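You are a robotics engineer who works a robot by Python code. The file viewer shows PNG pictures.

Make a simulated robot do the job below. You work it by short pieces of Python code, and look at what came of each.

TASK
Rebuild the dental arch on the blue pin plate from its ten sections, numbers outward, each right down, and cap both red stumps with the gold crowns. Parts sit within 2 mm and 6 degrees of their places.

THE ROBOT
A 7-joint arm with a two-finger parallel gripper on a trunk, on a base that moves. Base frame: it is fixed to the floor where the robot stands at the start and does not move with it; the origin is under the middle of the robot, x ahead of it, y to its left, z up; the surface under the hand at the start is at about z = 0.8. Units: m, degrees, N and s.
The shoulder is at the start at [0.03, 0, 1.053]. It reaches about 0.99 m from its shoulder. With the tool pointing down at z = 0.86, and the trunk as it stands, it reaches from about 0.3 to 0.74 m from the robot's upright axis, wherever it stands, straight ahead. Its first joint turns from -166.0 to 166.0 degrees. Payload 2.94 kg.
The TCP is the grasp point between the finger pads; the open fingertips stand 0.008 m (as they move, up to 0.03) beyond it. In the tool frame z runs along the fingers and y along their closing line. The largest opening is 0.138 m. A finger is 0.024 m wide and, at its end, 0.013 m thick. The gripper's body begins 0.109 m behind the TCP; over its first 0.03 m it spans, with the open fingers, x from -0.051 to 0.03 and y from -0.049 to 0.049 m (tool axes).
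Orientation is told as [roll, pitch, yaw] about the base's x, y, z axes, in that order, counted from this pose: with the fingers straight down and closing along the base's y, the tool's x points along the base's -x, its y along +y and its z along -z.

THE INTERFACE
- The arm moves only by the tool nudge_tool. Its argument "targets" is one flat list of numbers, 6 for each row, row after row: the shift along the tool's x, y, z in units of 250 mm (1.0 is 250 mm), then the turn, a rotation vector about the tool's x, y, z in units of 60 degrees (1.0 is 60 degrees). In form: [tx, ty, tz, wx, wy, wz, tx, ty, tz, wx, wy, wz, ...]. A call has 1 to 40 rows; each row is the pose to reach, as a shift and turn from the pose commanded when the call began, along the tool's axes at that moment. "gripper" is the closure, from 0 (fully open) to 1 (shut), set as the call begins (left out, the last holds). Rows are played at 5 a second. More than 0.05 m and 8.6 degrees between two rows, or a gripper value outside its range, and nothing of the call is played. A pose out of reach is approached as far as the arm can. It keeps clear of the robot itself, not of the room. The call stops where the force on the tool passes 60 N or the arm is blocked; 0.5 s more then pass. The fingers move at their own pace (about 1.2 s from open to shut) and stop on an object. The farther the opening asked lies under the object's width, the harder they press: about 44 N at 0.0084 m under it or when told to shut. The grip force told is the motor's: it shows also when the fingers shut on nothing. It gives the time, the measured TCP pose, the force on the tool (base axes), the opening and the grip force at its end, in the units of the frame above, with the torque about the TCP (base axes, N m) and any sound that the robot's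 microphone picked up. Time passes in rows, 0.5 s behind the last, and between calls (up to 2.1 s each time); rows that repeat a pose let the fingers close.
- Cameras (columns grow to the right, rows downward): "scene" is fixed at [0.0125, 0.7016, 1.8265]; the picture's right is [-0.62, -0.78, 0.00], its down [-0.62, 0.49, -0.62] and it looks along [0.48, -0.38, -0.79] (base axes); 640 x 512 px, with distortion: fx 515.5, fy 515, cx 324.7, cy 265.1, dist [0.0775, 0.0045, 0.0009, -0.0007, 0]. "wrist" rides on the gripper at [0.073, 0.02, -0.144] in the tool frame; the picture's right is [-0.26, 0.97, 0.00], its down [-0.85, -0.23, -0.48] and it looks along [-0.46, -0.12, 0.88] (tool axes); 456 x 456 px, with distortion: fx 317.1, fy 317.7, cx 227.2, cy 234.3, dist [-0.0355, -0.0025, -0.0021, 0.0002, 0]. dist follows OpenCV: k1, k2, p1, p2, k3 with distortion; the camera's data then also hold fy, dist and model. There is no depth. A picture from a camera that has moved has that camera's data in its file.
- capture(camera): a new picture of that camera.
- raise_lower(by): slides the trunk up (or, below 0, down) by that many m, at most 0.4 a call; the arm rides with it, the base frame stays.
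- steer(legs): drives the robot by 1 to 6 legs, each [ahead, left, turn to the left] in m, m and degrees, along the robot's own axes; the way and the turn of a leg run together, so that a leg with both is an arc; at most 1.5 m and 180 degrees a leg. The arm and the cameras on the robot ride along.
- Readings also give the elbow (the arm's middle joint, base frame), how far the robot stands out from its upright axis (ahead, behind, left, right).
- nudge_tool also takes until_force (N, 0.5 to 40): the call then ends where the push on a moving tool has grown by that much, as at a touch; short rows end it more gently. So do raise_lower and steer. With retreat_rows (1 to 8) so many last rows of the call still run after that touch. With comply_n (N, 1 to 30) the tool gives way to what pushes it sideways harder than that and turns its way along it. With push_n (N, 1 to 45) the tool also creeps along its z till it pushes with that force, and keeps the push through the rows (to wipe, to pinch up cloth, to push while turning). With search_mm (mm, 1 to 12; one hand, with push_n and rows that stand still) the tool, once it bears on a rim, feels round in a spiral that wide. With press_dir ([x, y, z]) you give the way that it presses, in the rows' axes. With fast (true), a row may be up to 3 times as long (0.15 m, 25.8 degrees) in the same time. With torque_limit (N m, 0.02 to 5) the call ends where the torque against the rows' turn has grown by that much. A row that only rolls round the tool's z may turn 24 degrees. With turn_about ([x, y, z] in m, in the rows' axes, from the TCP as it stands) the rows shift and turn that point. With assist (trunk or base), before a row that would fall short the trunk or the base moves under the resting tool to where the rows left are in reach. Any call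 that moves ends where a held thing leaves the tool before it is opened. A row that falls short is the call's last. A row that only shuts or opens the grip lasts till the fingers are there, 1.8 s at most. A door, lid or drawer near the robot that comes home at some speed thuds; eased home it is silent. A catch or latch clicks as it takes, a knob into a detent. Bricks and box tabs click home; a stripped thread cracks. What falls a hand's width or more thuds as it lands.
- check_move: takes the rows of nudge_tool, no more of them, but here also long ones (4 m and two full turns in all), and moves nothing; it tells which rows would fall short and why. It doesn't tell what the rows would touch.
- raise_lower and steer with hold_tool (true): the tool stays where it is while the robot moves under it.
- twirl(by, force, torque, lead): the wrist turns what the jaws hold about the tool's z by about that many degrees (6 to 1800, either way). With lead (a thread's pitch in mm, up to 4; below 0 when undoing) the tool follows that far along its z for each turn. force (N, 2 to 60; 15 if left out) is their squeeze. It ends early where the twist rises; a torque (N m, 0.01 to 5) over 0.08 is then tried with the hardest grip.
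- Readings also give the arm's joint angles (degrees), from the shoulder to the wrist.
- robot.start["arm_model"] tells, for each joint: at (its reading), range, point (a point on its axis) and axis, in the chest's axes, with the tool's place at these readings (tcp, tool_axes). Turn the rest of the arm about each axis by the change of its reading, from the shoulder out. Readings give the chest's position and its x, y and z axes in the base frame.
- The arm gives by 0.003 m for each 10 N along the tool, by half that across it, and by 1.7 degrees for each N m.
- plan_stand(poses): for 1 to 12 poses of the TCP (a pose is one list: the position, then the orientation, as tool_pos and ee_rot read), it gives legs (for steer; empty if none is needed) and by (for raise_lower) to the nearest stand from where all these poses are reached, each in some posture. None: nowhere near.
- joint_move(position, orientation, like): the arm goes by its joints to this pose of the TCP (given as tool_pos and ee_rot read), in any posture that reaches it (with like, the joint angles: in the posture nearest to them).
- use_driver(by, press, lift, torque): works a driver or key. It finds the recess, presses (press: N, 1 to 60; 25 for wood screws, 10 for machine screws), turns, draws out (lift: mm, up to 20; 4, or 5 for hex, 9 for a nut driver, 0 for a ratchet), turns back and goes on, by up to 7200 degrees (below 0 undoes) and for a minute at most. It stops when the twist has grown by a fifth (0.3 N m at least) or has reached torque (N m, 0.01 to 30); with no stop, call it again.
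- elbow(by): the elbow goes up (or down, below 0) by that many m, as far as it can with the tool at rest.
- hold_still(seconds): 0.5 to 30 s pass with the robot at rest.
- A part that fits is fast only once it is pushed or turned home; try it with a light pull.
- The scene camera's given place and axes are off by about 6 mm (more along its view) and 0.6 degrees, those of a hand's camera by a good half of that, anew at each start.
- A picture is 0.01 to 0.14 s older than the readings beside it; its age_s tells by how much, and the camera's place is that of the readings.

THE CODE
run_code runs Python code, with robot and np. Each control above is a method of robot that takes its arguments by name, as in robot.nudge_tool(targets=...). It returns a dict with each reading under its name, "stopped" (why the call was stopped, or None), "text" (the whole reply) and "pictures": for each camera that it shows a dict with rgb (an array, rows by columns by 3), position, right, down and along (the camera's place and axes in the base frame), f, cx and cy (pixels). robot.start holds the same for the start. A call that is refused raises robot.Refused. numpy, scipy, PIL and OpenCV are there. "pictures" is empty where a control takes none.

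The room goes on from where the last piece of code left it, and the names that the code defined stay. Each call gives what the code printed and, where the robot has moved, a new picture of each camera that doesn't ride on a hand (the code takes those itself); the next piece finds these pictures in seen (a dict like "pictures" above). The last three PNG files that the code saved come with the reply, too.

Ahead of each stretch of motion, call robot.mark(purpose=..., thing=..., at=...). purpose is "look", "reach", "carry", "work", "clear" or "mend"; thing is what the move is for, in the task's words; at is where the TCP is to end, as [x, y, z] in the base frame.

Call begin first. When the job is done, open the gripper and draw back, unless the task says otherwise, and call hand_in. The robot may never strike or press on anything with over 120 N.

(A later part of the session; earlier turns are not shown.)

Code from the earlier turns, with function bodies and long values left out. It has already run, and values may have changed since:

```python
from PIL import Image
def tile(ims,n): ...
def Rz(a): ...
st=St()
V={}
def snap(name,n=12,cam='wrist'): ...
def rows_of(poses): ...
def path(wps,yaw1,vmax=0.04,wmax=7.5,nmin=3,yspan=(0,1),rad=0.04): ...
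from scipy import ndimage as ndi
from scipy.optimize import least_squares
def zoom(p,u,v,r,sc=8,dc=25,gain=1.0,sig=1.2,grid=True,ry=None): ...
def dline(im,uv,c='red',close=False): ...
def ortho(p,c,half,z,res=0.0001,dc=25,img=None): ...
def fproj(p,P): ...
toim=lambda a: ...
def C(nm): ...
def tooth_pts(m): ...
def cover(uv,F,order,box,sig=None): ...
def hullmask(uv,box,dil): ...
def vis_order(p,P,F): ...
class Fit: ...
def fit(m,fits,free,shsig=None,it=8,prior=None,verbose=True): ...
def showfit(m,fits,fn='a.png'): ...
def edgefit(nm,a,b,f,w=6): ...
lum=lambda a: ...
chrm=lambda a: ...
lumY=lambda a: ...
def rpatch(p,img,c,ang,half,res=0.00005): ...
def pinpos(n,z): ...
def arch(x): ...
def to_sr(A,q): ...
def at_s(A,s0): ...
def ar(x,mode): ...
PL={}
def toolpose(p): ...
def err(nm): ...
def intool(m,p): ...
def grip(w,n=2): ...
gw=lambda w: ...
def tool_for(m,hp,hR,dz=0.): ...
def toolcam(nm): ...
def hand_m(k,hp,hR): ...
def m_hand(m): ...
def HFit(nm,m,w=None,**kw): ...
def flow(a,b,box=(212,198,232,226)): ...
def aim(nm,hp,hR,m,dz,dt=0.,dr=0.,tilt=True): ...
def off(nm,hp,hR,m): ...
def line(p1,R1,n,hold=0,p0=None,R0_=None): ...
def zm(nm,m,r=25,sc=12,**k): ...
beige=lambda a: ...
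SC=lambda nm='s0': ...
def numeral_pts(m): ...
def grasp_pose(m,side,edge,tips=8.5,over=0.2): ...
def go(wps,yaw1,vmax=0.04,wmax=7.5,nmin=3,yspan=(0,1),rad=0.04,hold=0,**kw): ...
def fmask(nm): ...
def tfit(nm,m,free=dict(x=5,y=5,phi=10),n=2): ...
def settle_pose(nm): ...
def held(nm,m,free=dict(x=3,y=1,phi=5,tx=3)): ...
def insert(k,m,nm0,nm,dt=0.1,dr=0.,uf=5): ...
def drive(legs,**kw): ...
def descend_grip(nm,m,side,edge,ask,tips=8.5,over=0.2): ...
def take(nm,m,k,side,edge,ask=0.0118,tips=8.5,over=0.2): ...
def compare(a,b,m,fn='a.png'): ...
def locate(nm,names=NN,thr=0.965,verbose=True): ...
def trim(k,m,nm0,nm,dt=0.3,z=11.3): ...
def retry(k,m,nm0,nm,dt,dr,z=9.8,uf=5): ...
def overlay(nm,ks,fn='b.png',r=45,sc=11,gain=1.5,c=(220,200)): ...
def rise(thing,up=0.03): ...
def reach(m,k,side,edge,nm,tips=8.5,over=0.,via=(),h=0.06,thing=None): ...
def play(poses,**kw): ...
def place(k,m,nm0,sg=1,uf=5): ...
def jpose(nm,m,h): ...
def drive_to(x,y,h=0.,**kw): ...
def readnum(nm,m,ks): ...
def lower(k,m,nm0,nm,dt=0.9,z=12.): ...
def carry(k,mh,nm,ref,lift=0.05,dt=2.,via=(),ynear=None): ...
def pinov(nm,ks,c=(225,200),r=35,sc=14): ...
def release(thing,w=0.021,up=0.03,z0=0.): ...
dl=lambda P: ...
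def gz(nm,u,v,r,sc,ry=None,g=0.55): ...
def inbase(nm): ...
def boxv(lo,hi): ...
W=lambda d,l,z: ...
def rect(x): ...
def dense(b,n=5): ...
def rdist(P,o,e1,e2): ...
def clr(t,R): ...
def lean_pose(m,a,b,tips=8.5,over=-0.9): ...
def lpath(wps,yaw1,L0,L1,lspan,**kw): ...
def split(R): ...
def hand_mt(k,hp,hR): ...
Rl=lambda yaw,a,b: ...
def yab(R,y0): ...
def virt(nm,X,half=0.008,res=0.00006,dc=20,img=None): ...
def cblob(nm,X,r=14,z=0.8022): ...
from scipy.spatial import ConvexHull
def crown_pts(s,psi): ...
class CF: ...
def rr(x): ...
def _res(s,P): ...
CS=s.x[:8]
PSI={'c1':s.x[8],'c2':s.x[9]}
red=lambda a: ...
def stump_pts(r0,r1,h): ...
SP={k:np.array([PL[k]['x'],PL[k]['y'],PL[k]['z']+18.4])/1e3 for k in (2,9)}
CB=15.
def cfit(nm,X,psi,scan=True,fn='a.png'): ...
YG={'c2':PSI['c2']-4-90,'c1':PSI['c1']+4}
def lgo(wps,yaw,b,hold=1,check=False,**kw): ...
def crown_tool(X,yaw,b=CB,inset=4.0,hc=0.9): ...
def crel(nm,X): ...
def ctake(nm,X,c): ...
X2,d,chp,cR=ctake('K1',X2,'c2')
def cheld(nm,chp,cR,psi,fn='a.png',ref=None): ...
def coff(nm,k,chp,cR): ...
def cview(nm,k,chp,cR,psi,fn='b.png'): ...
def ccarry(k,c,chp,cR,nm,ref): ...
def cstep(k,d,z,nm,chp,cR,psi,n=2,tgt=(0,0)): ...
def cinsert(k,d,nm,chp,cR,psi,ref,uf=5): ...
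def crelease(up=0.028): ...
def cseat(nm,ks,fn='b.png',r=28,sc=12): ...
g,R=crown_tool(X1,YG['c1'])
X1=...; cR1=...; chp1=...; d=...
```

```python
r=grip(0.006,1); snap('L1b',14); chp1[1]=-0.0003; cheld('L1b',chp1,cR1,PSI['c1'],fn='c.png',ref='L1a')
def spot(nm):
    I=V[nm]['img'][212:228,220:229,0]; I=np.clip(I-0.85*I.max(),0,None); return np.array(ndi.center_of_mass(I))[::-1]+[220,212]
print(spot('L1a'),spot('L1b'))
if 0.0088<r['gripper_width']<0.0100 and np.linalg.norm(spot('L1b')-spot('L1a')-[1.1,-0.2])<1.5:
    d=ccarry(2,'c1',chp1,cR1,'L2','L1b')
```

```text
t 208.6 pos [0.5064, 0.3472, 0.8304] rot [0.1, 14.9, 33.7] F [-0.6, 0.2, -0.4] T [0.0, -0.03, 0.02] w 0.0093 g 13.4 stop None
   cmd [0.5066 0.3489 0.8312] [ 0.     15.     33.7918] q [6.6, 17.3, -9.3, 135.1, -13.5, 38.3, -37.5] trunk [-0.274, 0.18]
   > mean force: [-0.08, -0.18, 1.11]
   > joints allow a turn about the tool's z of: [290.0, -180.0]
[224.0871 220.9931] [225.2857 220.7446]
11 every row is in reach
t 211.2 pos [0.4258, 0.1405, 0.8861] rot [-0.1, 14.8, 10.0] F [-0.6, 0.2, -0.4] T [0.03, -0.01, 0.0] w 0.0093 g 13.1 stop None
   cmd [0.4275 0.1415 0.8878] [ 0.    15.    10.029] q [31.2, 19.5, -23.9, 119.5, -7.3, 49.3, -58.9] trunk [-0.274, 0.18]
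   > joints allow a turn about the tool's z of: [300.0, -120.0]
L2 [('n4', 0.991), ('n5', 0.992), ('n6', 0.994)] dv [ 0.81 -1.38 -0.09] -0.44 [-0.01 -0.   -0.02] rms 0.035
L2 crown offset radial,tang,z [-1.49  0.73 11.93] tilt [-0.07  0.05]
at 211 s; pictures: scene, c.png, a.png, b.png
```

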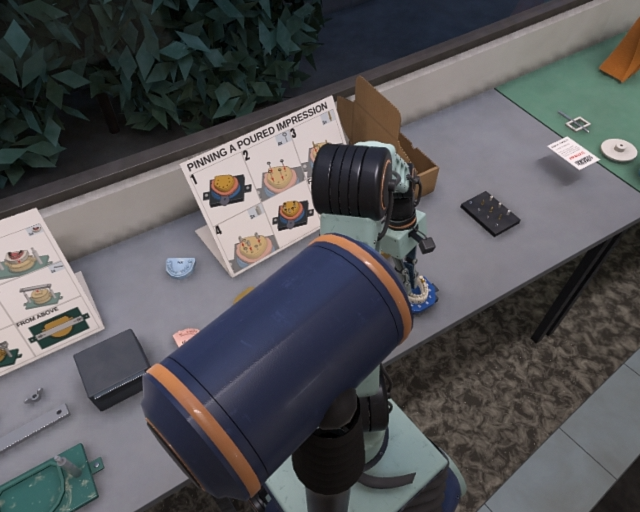

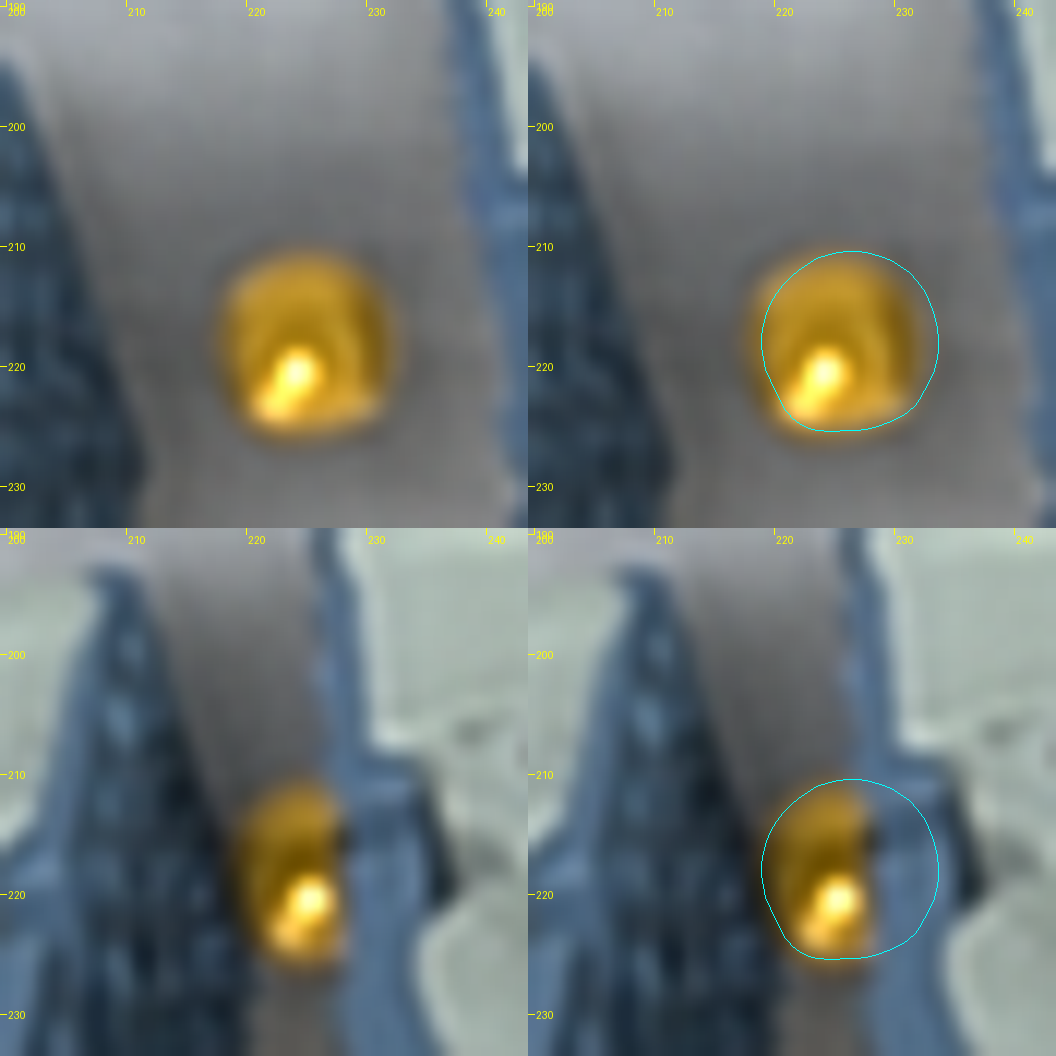

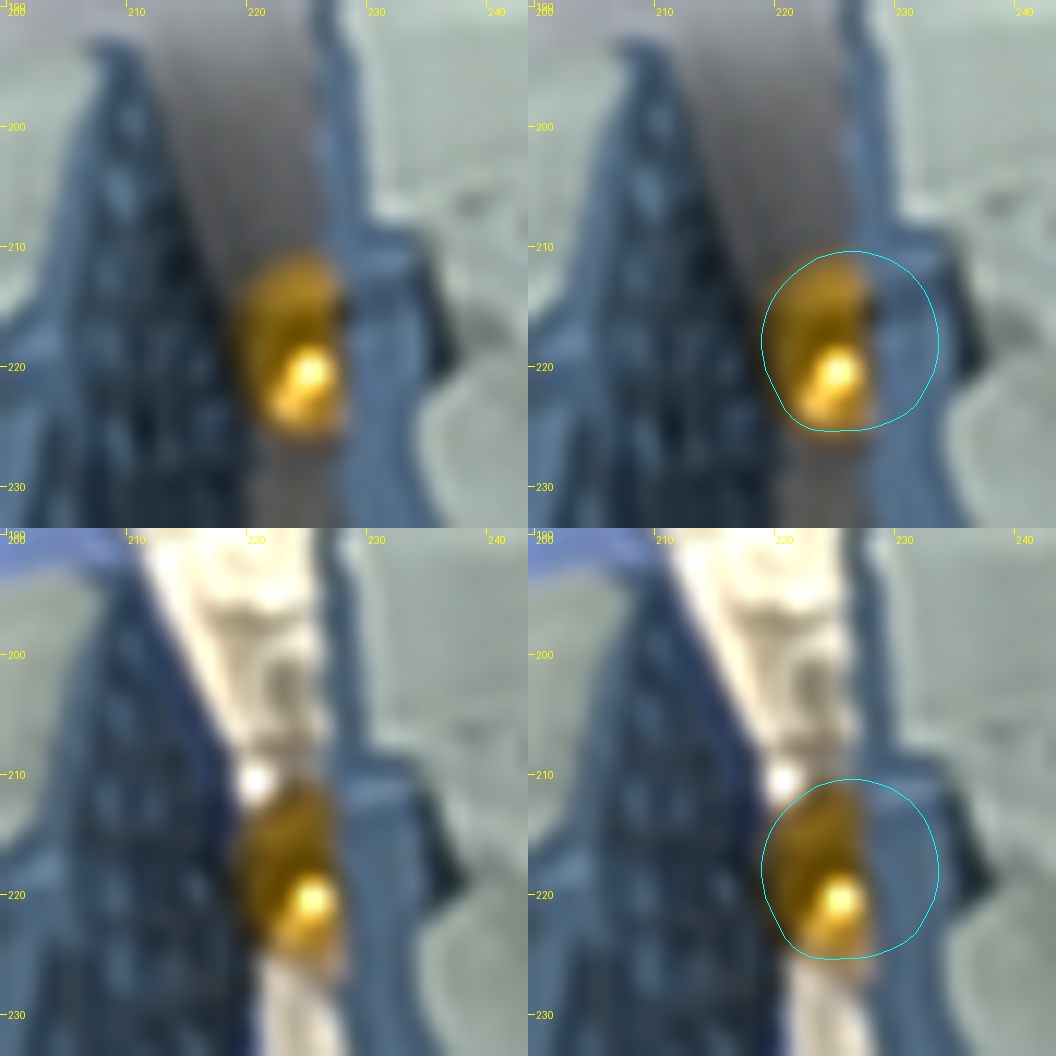

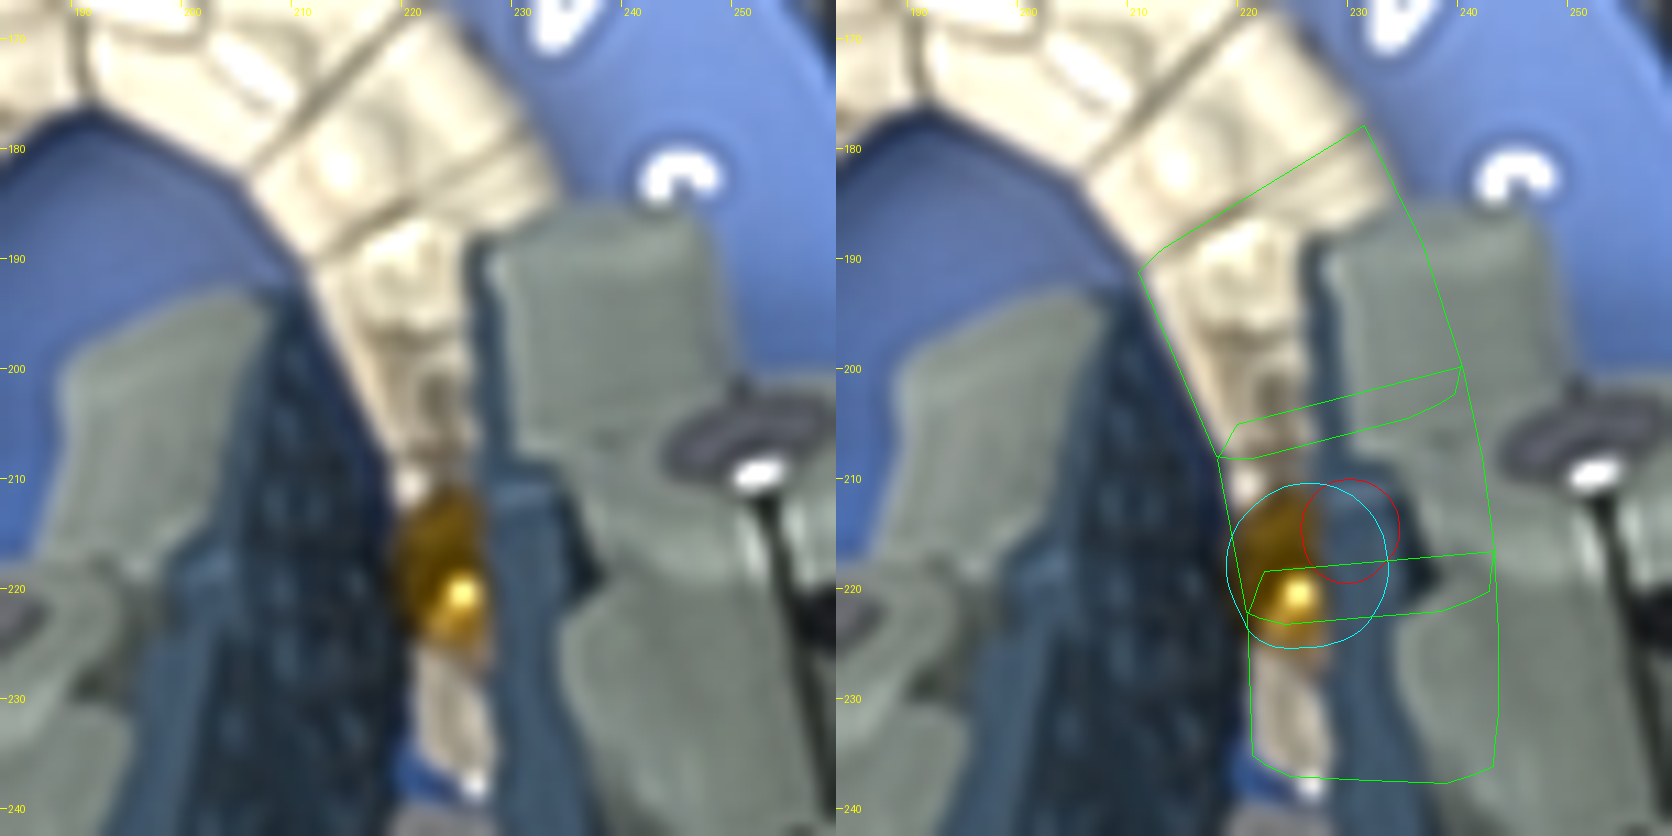

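```python
d=cstep(2,d,6.3,'L2l',chp1,cR1,PSI['c1'],3)
if np.hypot(*d[:2])<1.0 and st.last['stopped'] is None: d=cinsert(2,d,'L2i',chp1,cR1,PSI['c1'],'L2l'); print(spot('L2l'),spot('L2i'))
```

```text
t 212.1 pos [0.4275, 0.1436, 0.8831] rot [-0.2, 14.8, 10.0] F [-0.2, 0.8, 0.2] T [-0.03, 0.0, 0.01] w 0.0093 g 12.9 stop None
   cmd [0.4281 0.143  0.8821] [ 0.    15.    10.029] q [31.0, 19.9, -23.7, 119.9, -7.2, 48.6, -58.5] trunk [-0.274, 0.18]
   > joints allow a turn about the tool's z of: [290.0, -130.0]
L2l [('n4', 0.99), ('n5', 0.984), ('n6', 0.992)] dv [ 0.55 -0.18 -0.18] 0.13 [ 0.01 -0.   -0.04] rms 0.036
L2l crown offset radial,tang,z [ 0.22 -1.18  7.14] tilt [ 0.09 -0.04]
at 212 s; pictures: scene, b.png
```

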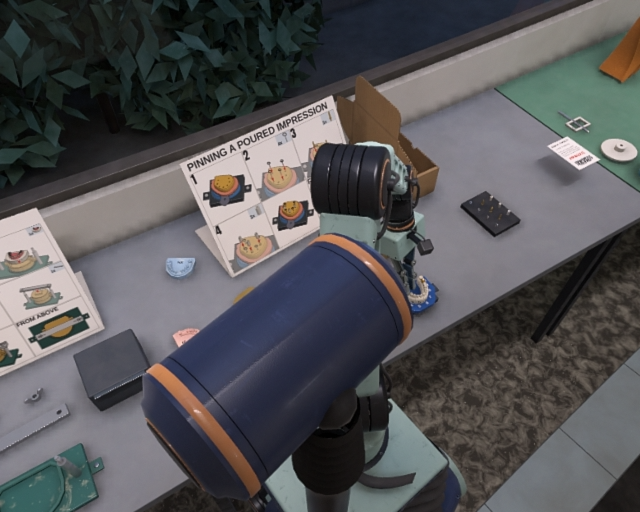

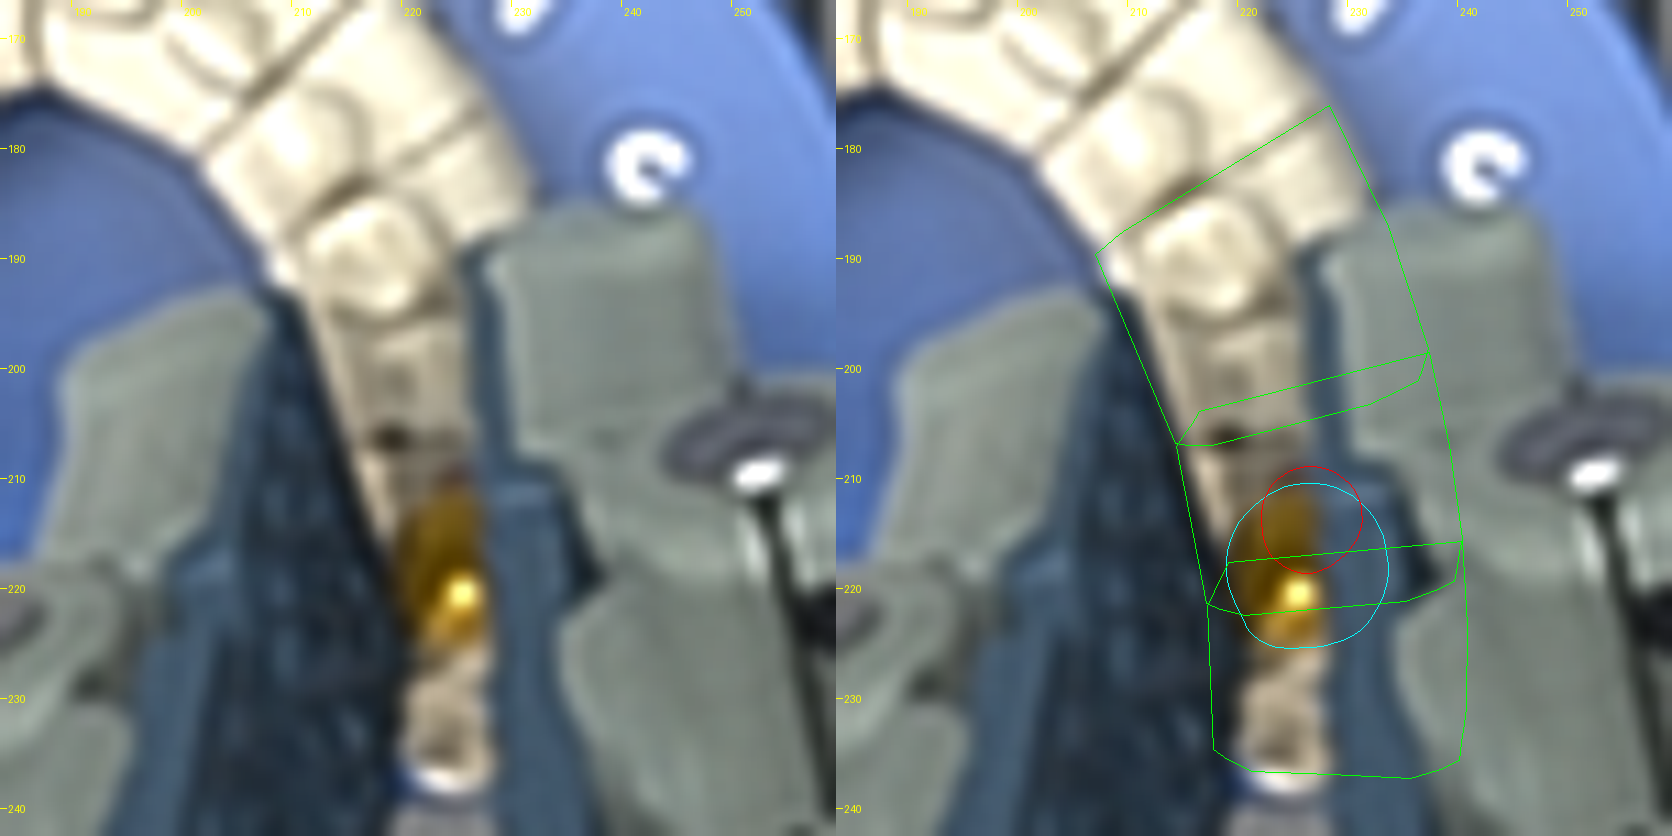

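```python
d=cstep(2,d,5.9,'L2t',chp1,cR1,PSI['c1'],1)
if np.hypot(*d[:2])<1.0 and st.last['stopped'] is None: d=cinsert(2,d,'L2i',chp1,cR1,PSI['c1'],'L2l'); print(spot('L2l'),spot('L2i'))
```

```text
t 212.6 pos [0.4275, 0.1414, 0.8819] rot [-0.1, 14.7, 10.2] F [0.4, -1.0, 0.5] T [0.0, -0.02, -0.01] w 0.0093 g 13.6 stop None
   cmd [0.4269 0.1427 0.8809] [ 0.    15.    10.029] q [31.2, 20.0, -23.7, 119.9, -7.1, 48.4, -58.7] trunk [-0.274, 0.18]
   > joints allow a turn about the tool's z of: [290.0, -130.0]
L2t [('n4', 0.991), ('n5', 0.984), ('n6', 0.992)] dv [ 0.27 -0.04 -0.68] -0.7 [ 0.   -0.   -0.07] rms 0.039
L2t crown offset radial,tang,z [ 0.03 -1.07  6.46] tilt [-0.02  0.06]
at 213 s; pictures: scene, b.png
```

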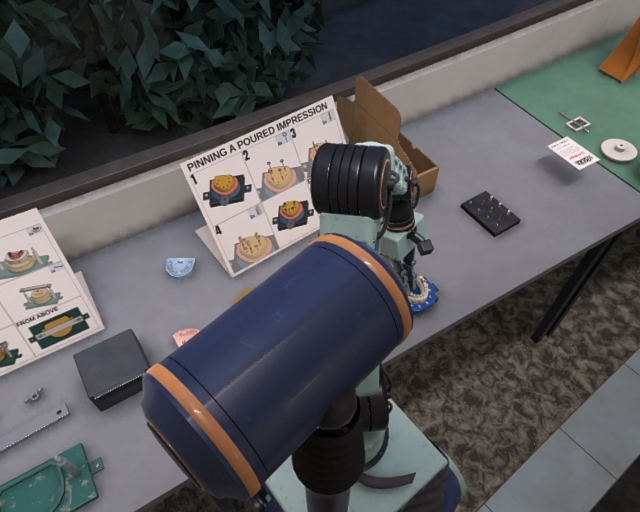

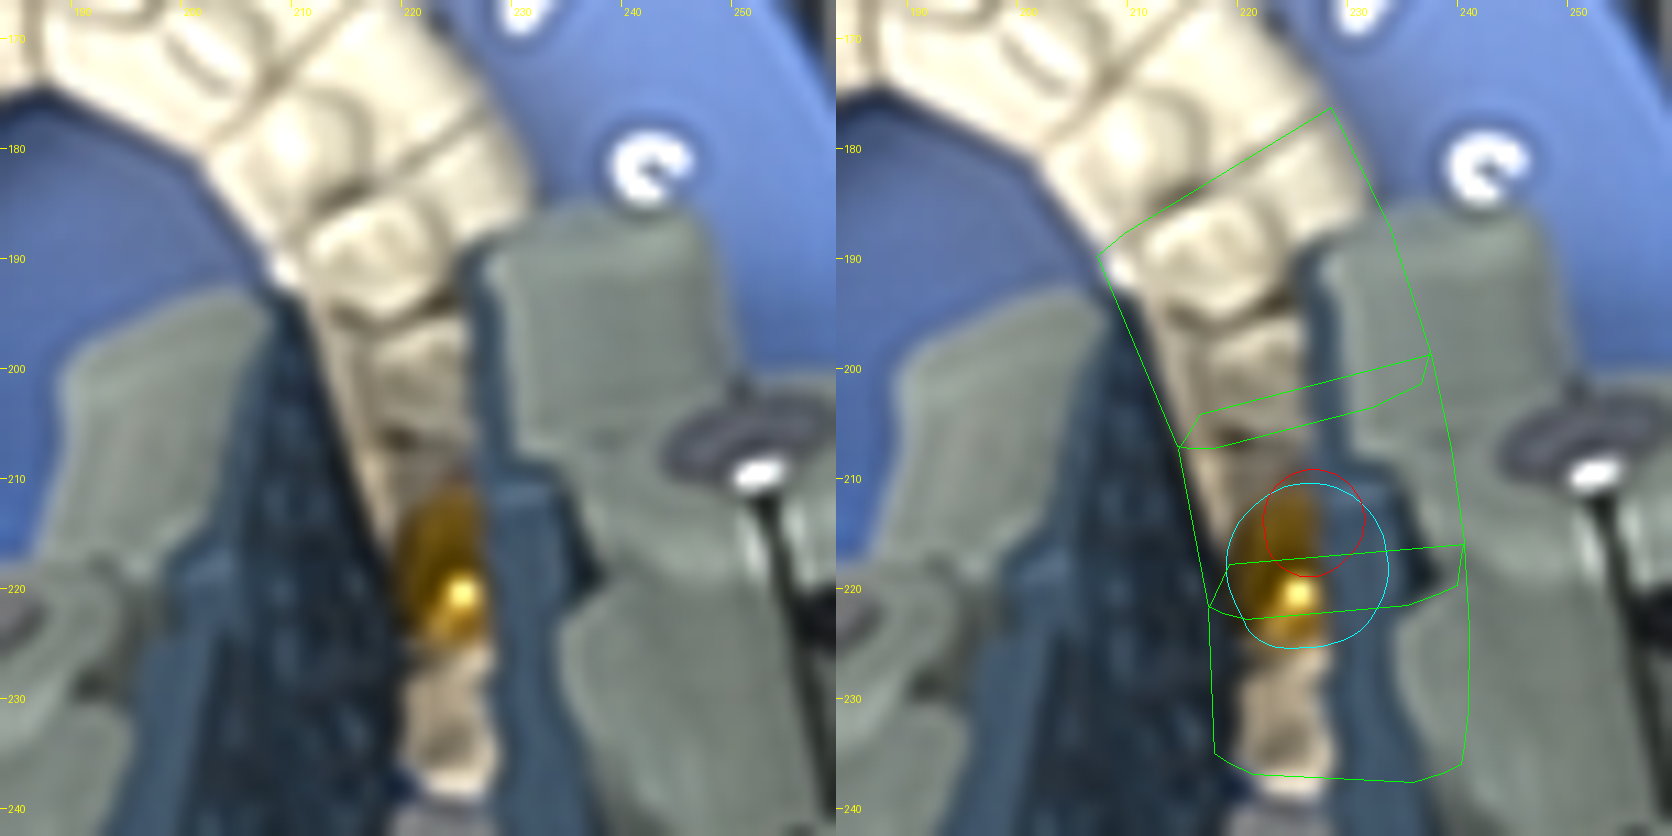

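```python
d=cinsert(2,d*[1,0.72,1],'L2i',chp1,cR1,PSI['c1'],'L2l',uf=4.5); print(spot('L2l'),spot('L2i'))
```

```text
t 214.8 pos [0.4271, 0.1417, 0.8744] rot [-0.1, 14.7, 10.2] F [-0.2, -0.2, 0.1] T [-0.02, 0.0, 0.02] w 0.0093 g 13.0 stop stopped in row 8: the force on the tool changed by as much as was asked; the commanded pose now lies on the row's line, as far along as the tool got
   cmd [0.4262 0.1426 0.8744] [ 0.    15.    10.029] q [31.4, 20.7, -23.6, 120.3, -7.0, 47.3, -58.7] trunk [-0.274, 0.18]
   > joints allow a turn about the tool's z of: [290.0, -130.0]
   > stopped in row 8: the force on the tool changed by as much as was asked; the commanded pose now lies on the row's line, as far along as the tool got
L2i [('n4', 0.991), ('n5', 0.992), ('n6', 0.996)] dv [0.27 0.07 0.36] 0.26 [ 0.   -0.   -0.06] rms 0.054
L2i crown offset radial,tang,z [-0.08  0.32 -0.82] tilt [ 0.11 -0.03]
[225.463  220.6876] [225.429  220.7139]
at 215 s; pictures: scene, a.png, b.png
```

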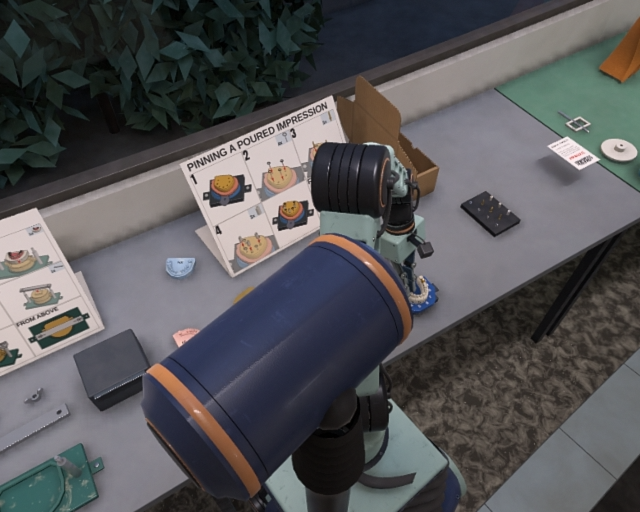

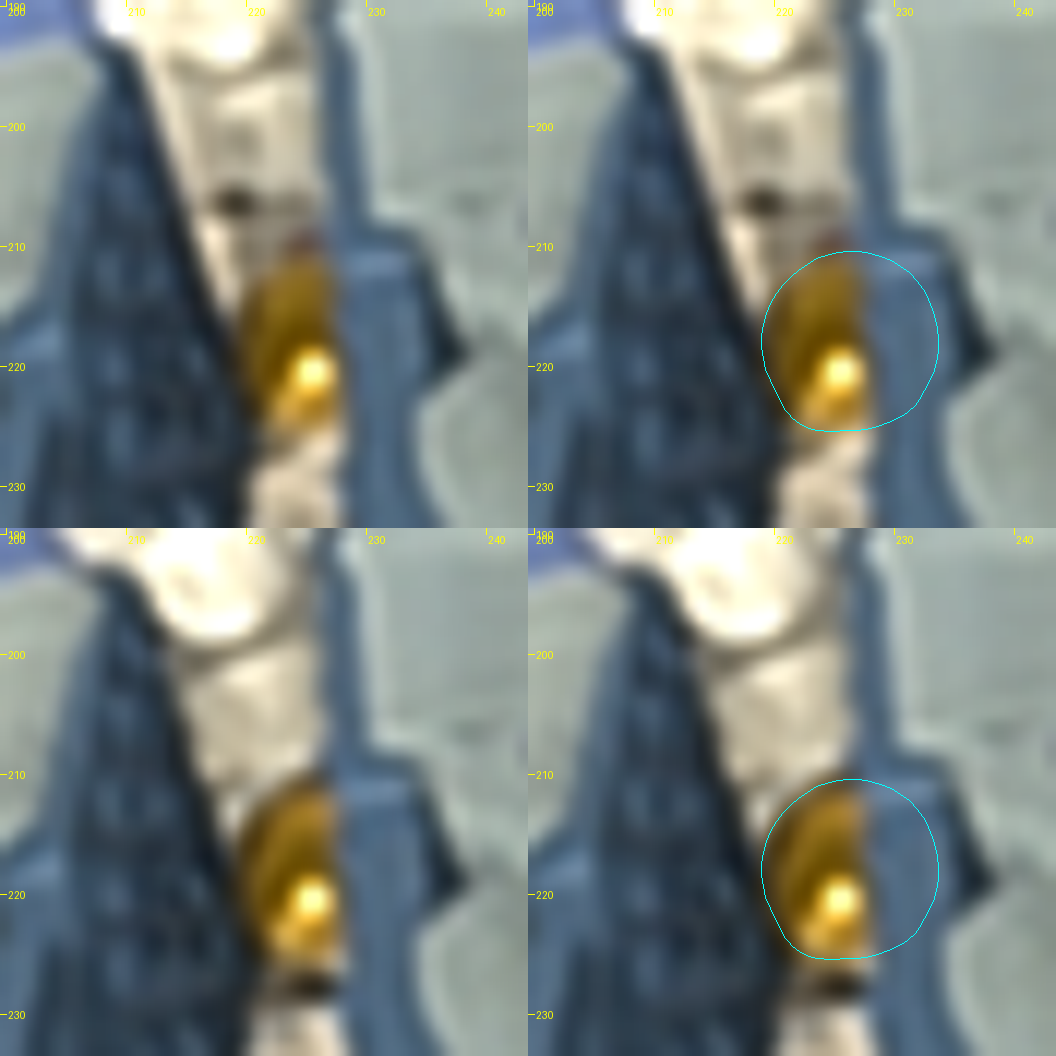

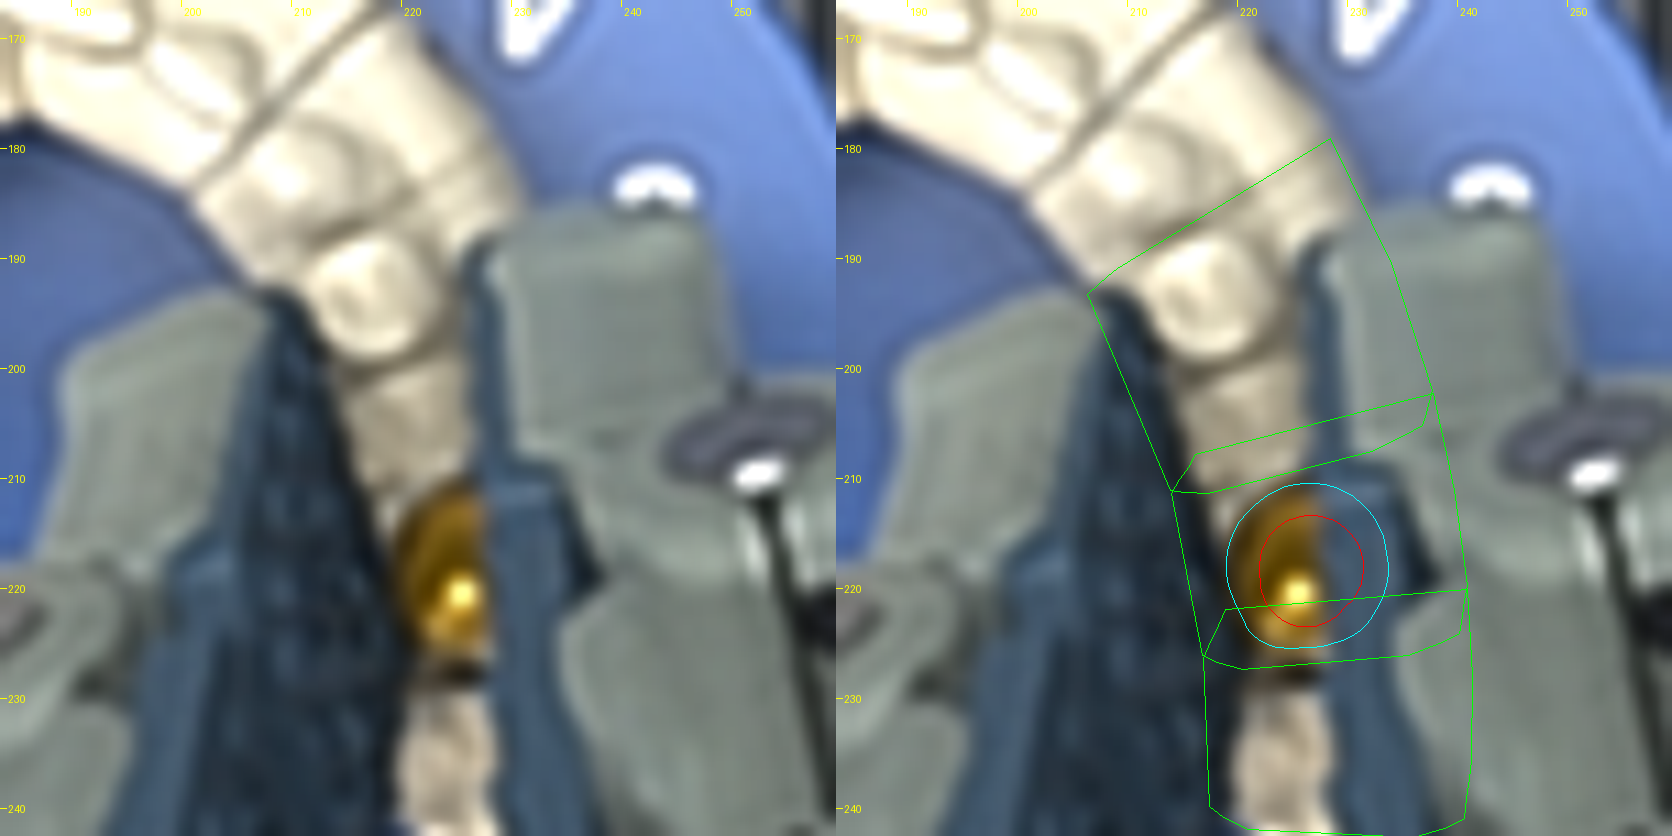

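```python
pe=np.array([0.40,0.245,0.965]); robot.mark(purpose='clear',thing='gold crown',at=[float(x) for x in pe])
p0=st.p.copy(); ps=[(p0,st.R),(p0+[0,0,0.003],st.R)]+[(p,st.R) for p,_ in path([p0+[0,0,0.06],pe],st.yaw,vmax=0.035,rad=0.03) if p[2]>p0[2]+0.008]
c=robot.check_move(targets=rows_of(ps))['text']; print(c,[p.round(3).tolist() for p,_ in ps]); assert c.startswith('every')
play(ps,gripper=gw(0.024))
snap('Z',24); locate('Z',thr=0.88); c=fproj(C('Z'),np.array([0.413,0.116,0.835]))[0]
overlay('Z',range(1,11),'a.png',r=55,sc=8,c=c,gain=1.15); cseat('Z',[2,9],r=20,sc=14); toim(V['Z']['img']).resize((912,912),Image.BICUBIC).save('w.png')
```

```text
every row is in reach [[0.426, 0.143, 0.874], [0.426, 0.143, 0.877], [0.426, 0.143, 0.896], [0.425, 0.146, 0.923], [0.419, 0.17, 0.942], [0.412, 0.2, 0.951], [0.405, 0.225, 0.959], [0.401, 0.24, 0.964], [0.4, 0.245, 0.965]]
t 217.1 pos [0.399, 0.2443, 0.9656] rot [-0.3, 14.7, 10.1] F [-0.4, 0.7, -0.6] T [-0.02, -0.01, 0.03] w 0.0236 g 0.0 stop None
   cmd [0.4   0.245 0.965] [ 0.    15.    10.029] q [22.5, -4.0, -20.7, 131.3, -15.0, 62.1, -44.6] trunk [-0.274, 0.18]
   > joints allow a turn about the tool's z of: [210.0, -130.0]
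Z [('n2', 0.955), ('n3', 0.988), ('n4', 0.99), ('n5', 0.992), ('n6', 0.986)] dv [ 0.14 -0.61  0.68] 0.16 [-0.03 -0.01 -0.08] rms 0.1
Z 2 crown off xy [-0.24  0.12]
Z 9 crown off xy [0.4  0.56]
at 217 s; pictures: scene, a.png, b.png, w.png
```

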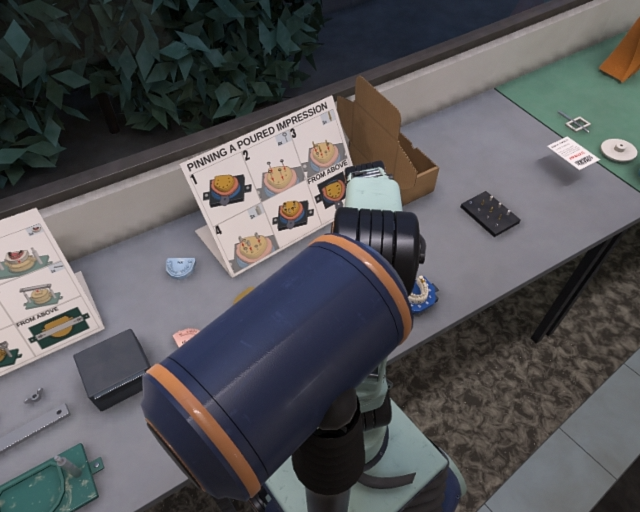

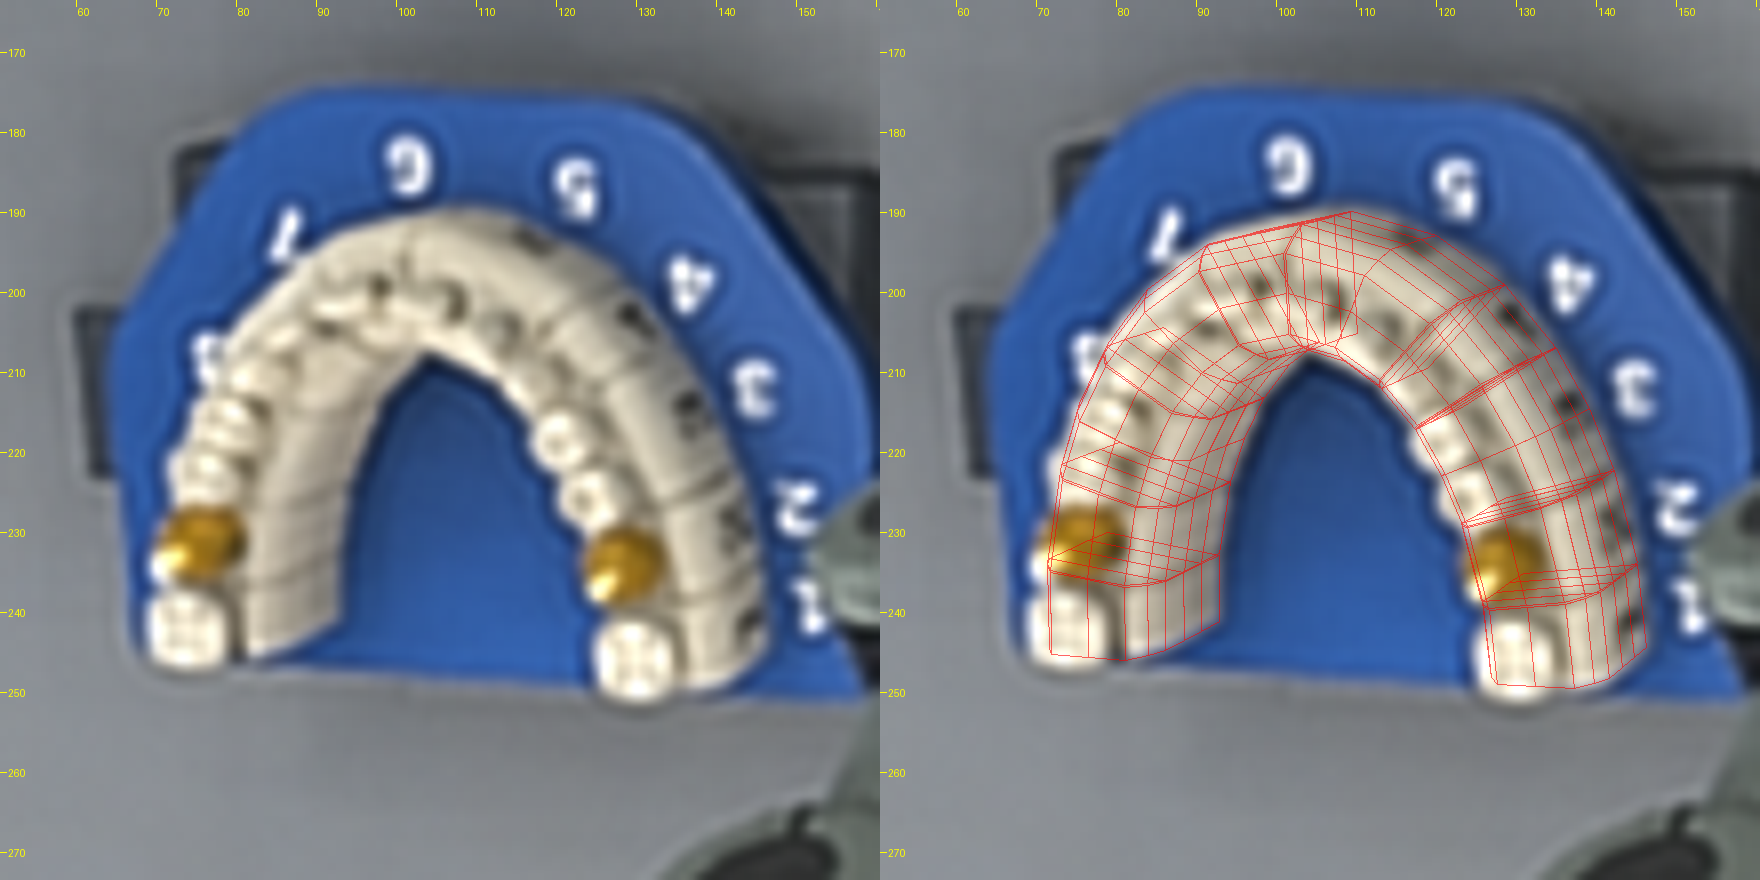

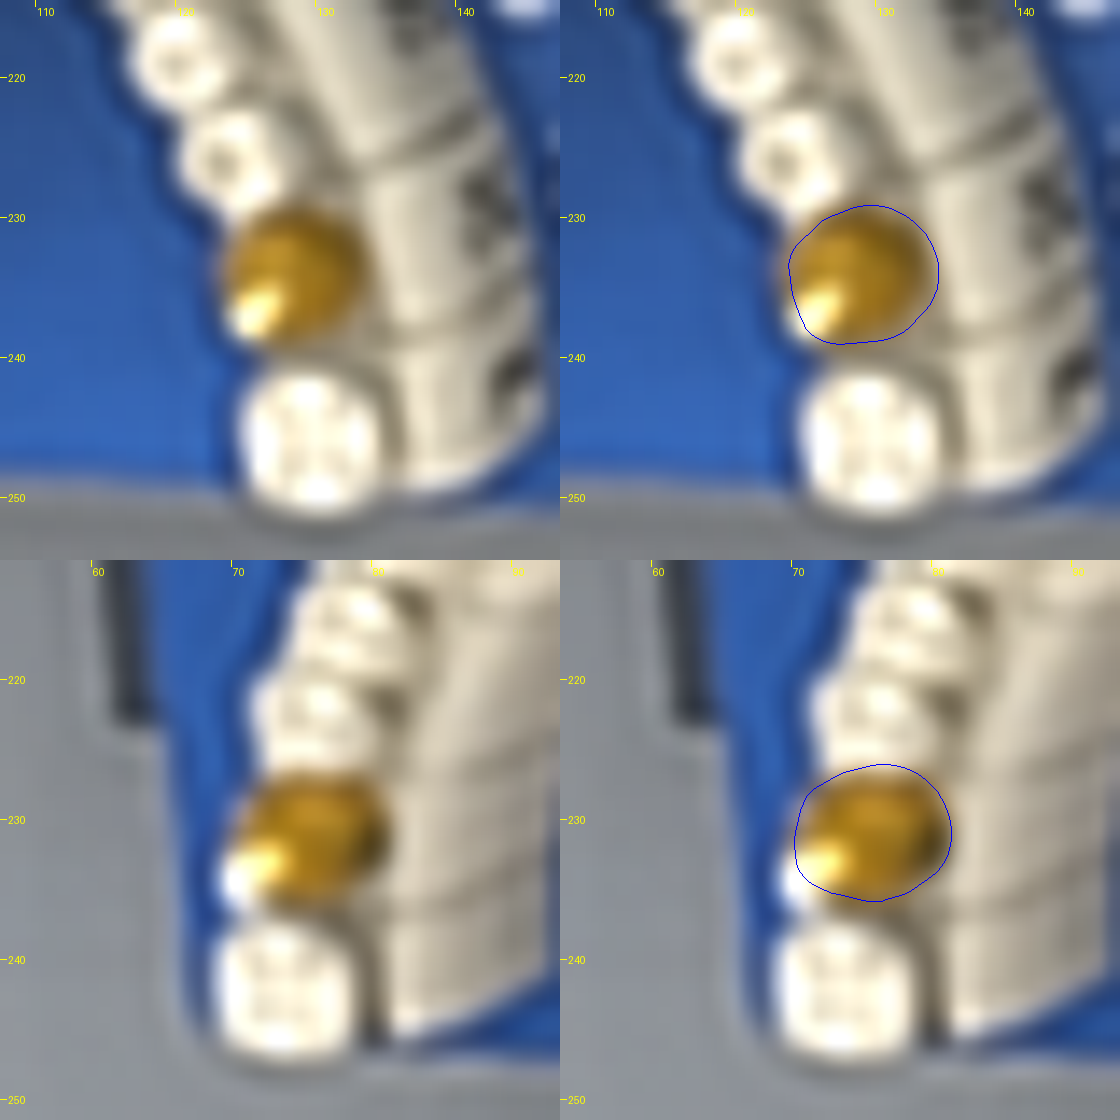

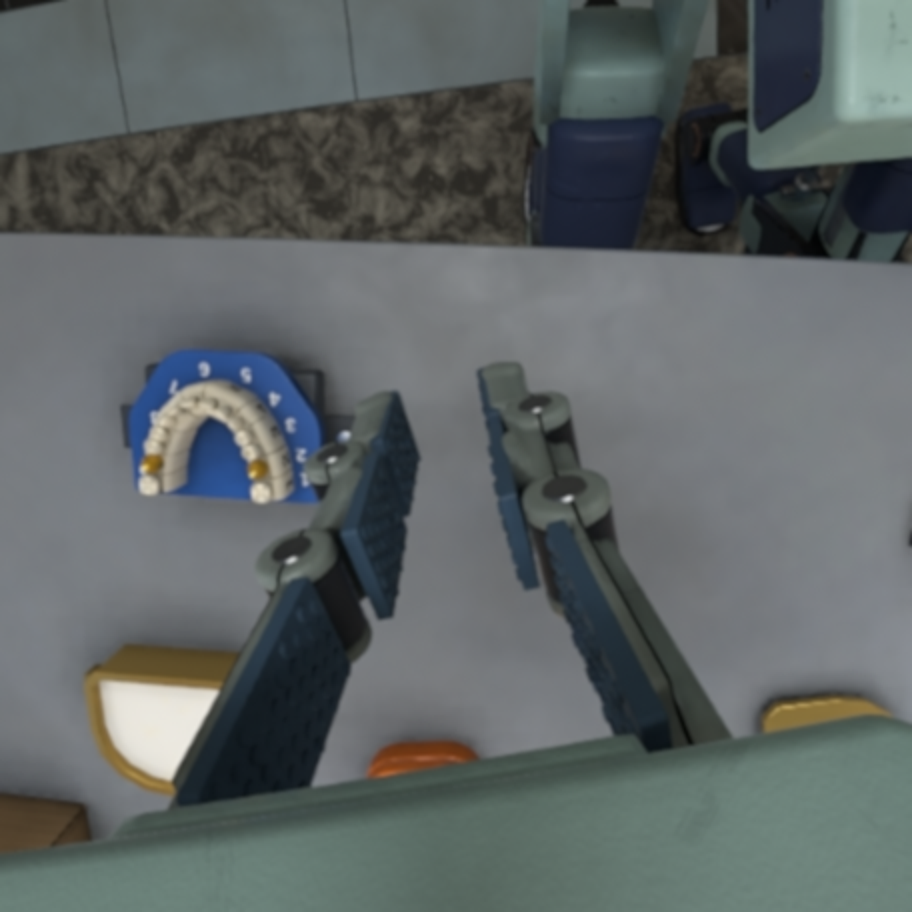

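```python
snap('sZ',10,'scene')
tile([toim(V['s0']['img']),toim(V['sZ']['img']),toim(np.abs(V['sZ']['img']-V['s0']['img'])*3),toim(np.abs(V['sN']['img']-V['s0']['img'])*3)],2).save('a.png')
tile([toim(ortho(C(n),np.array([0.53,0.25]),0.25,0.82,res=0.0008,dc=0)) for n in ('w0','Z')],2).save('b.png')
zoom(V['sZ'],420,295,26,16,gain=1.2).save('c.png'); print(st.last['text'])
```

```text
time_s: 217.1
tool_pos: [0.399, 0.2443, 0.9656]
ee_rot: [-0.3, 14.7, 10.1]
force: [-0.4, 0.7, -0.6]
wrist_torque: [-0.02, -0.01, 0.03]
gripper_width: 0.0236
grasp_force: 0.0
joint angles: [22.5, -4.0, -20.7, 131.3, -15.0, 62.1, -44.6]
elbow: [0.2431, 0.4565, 1.4169]
joints allow a turn about the tool's z of: [210.0, -130.0]
trunk travel left (down, up): [-0.274, 0.18]
robot x, y, heading: [0.215, 0.4696, 0.4]
stands out: [0.308, 0.283, 0.283, 0.283]
chest position: [0.2133, 0.4702, 1.054]
chest axes: [[1.0, 0.0073, 0.0], [-0.0073, 1.0, 0.0], [0.0, 0.0, 1.0]]
at 217 s; pictures: a.png, b.png, c.png
```

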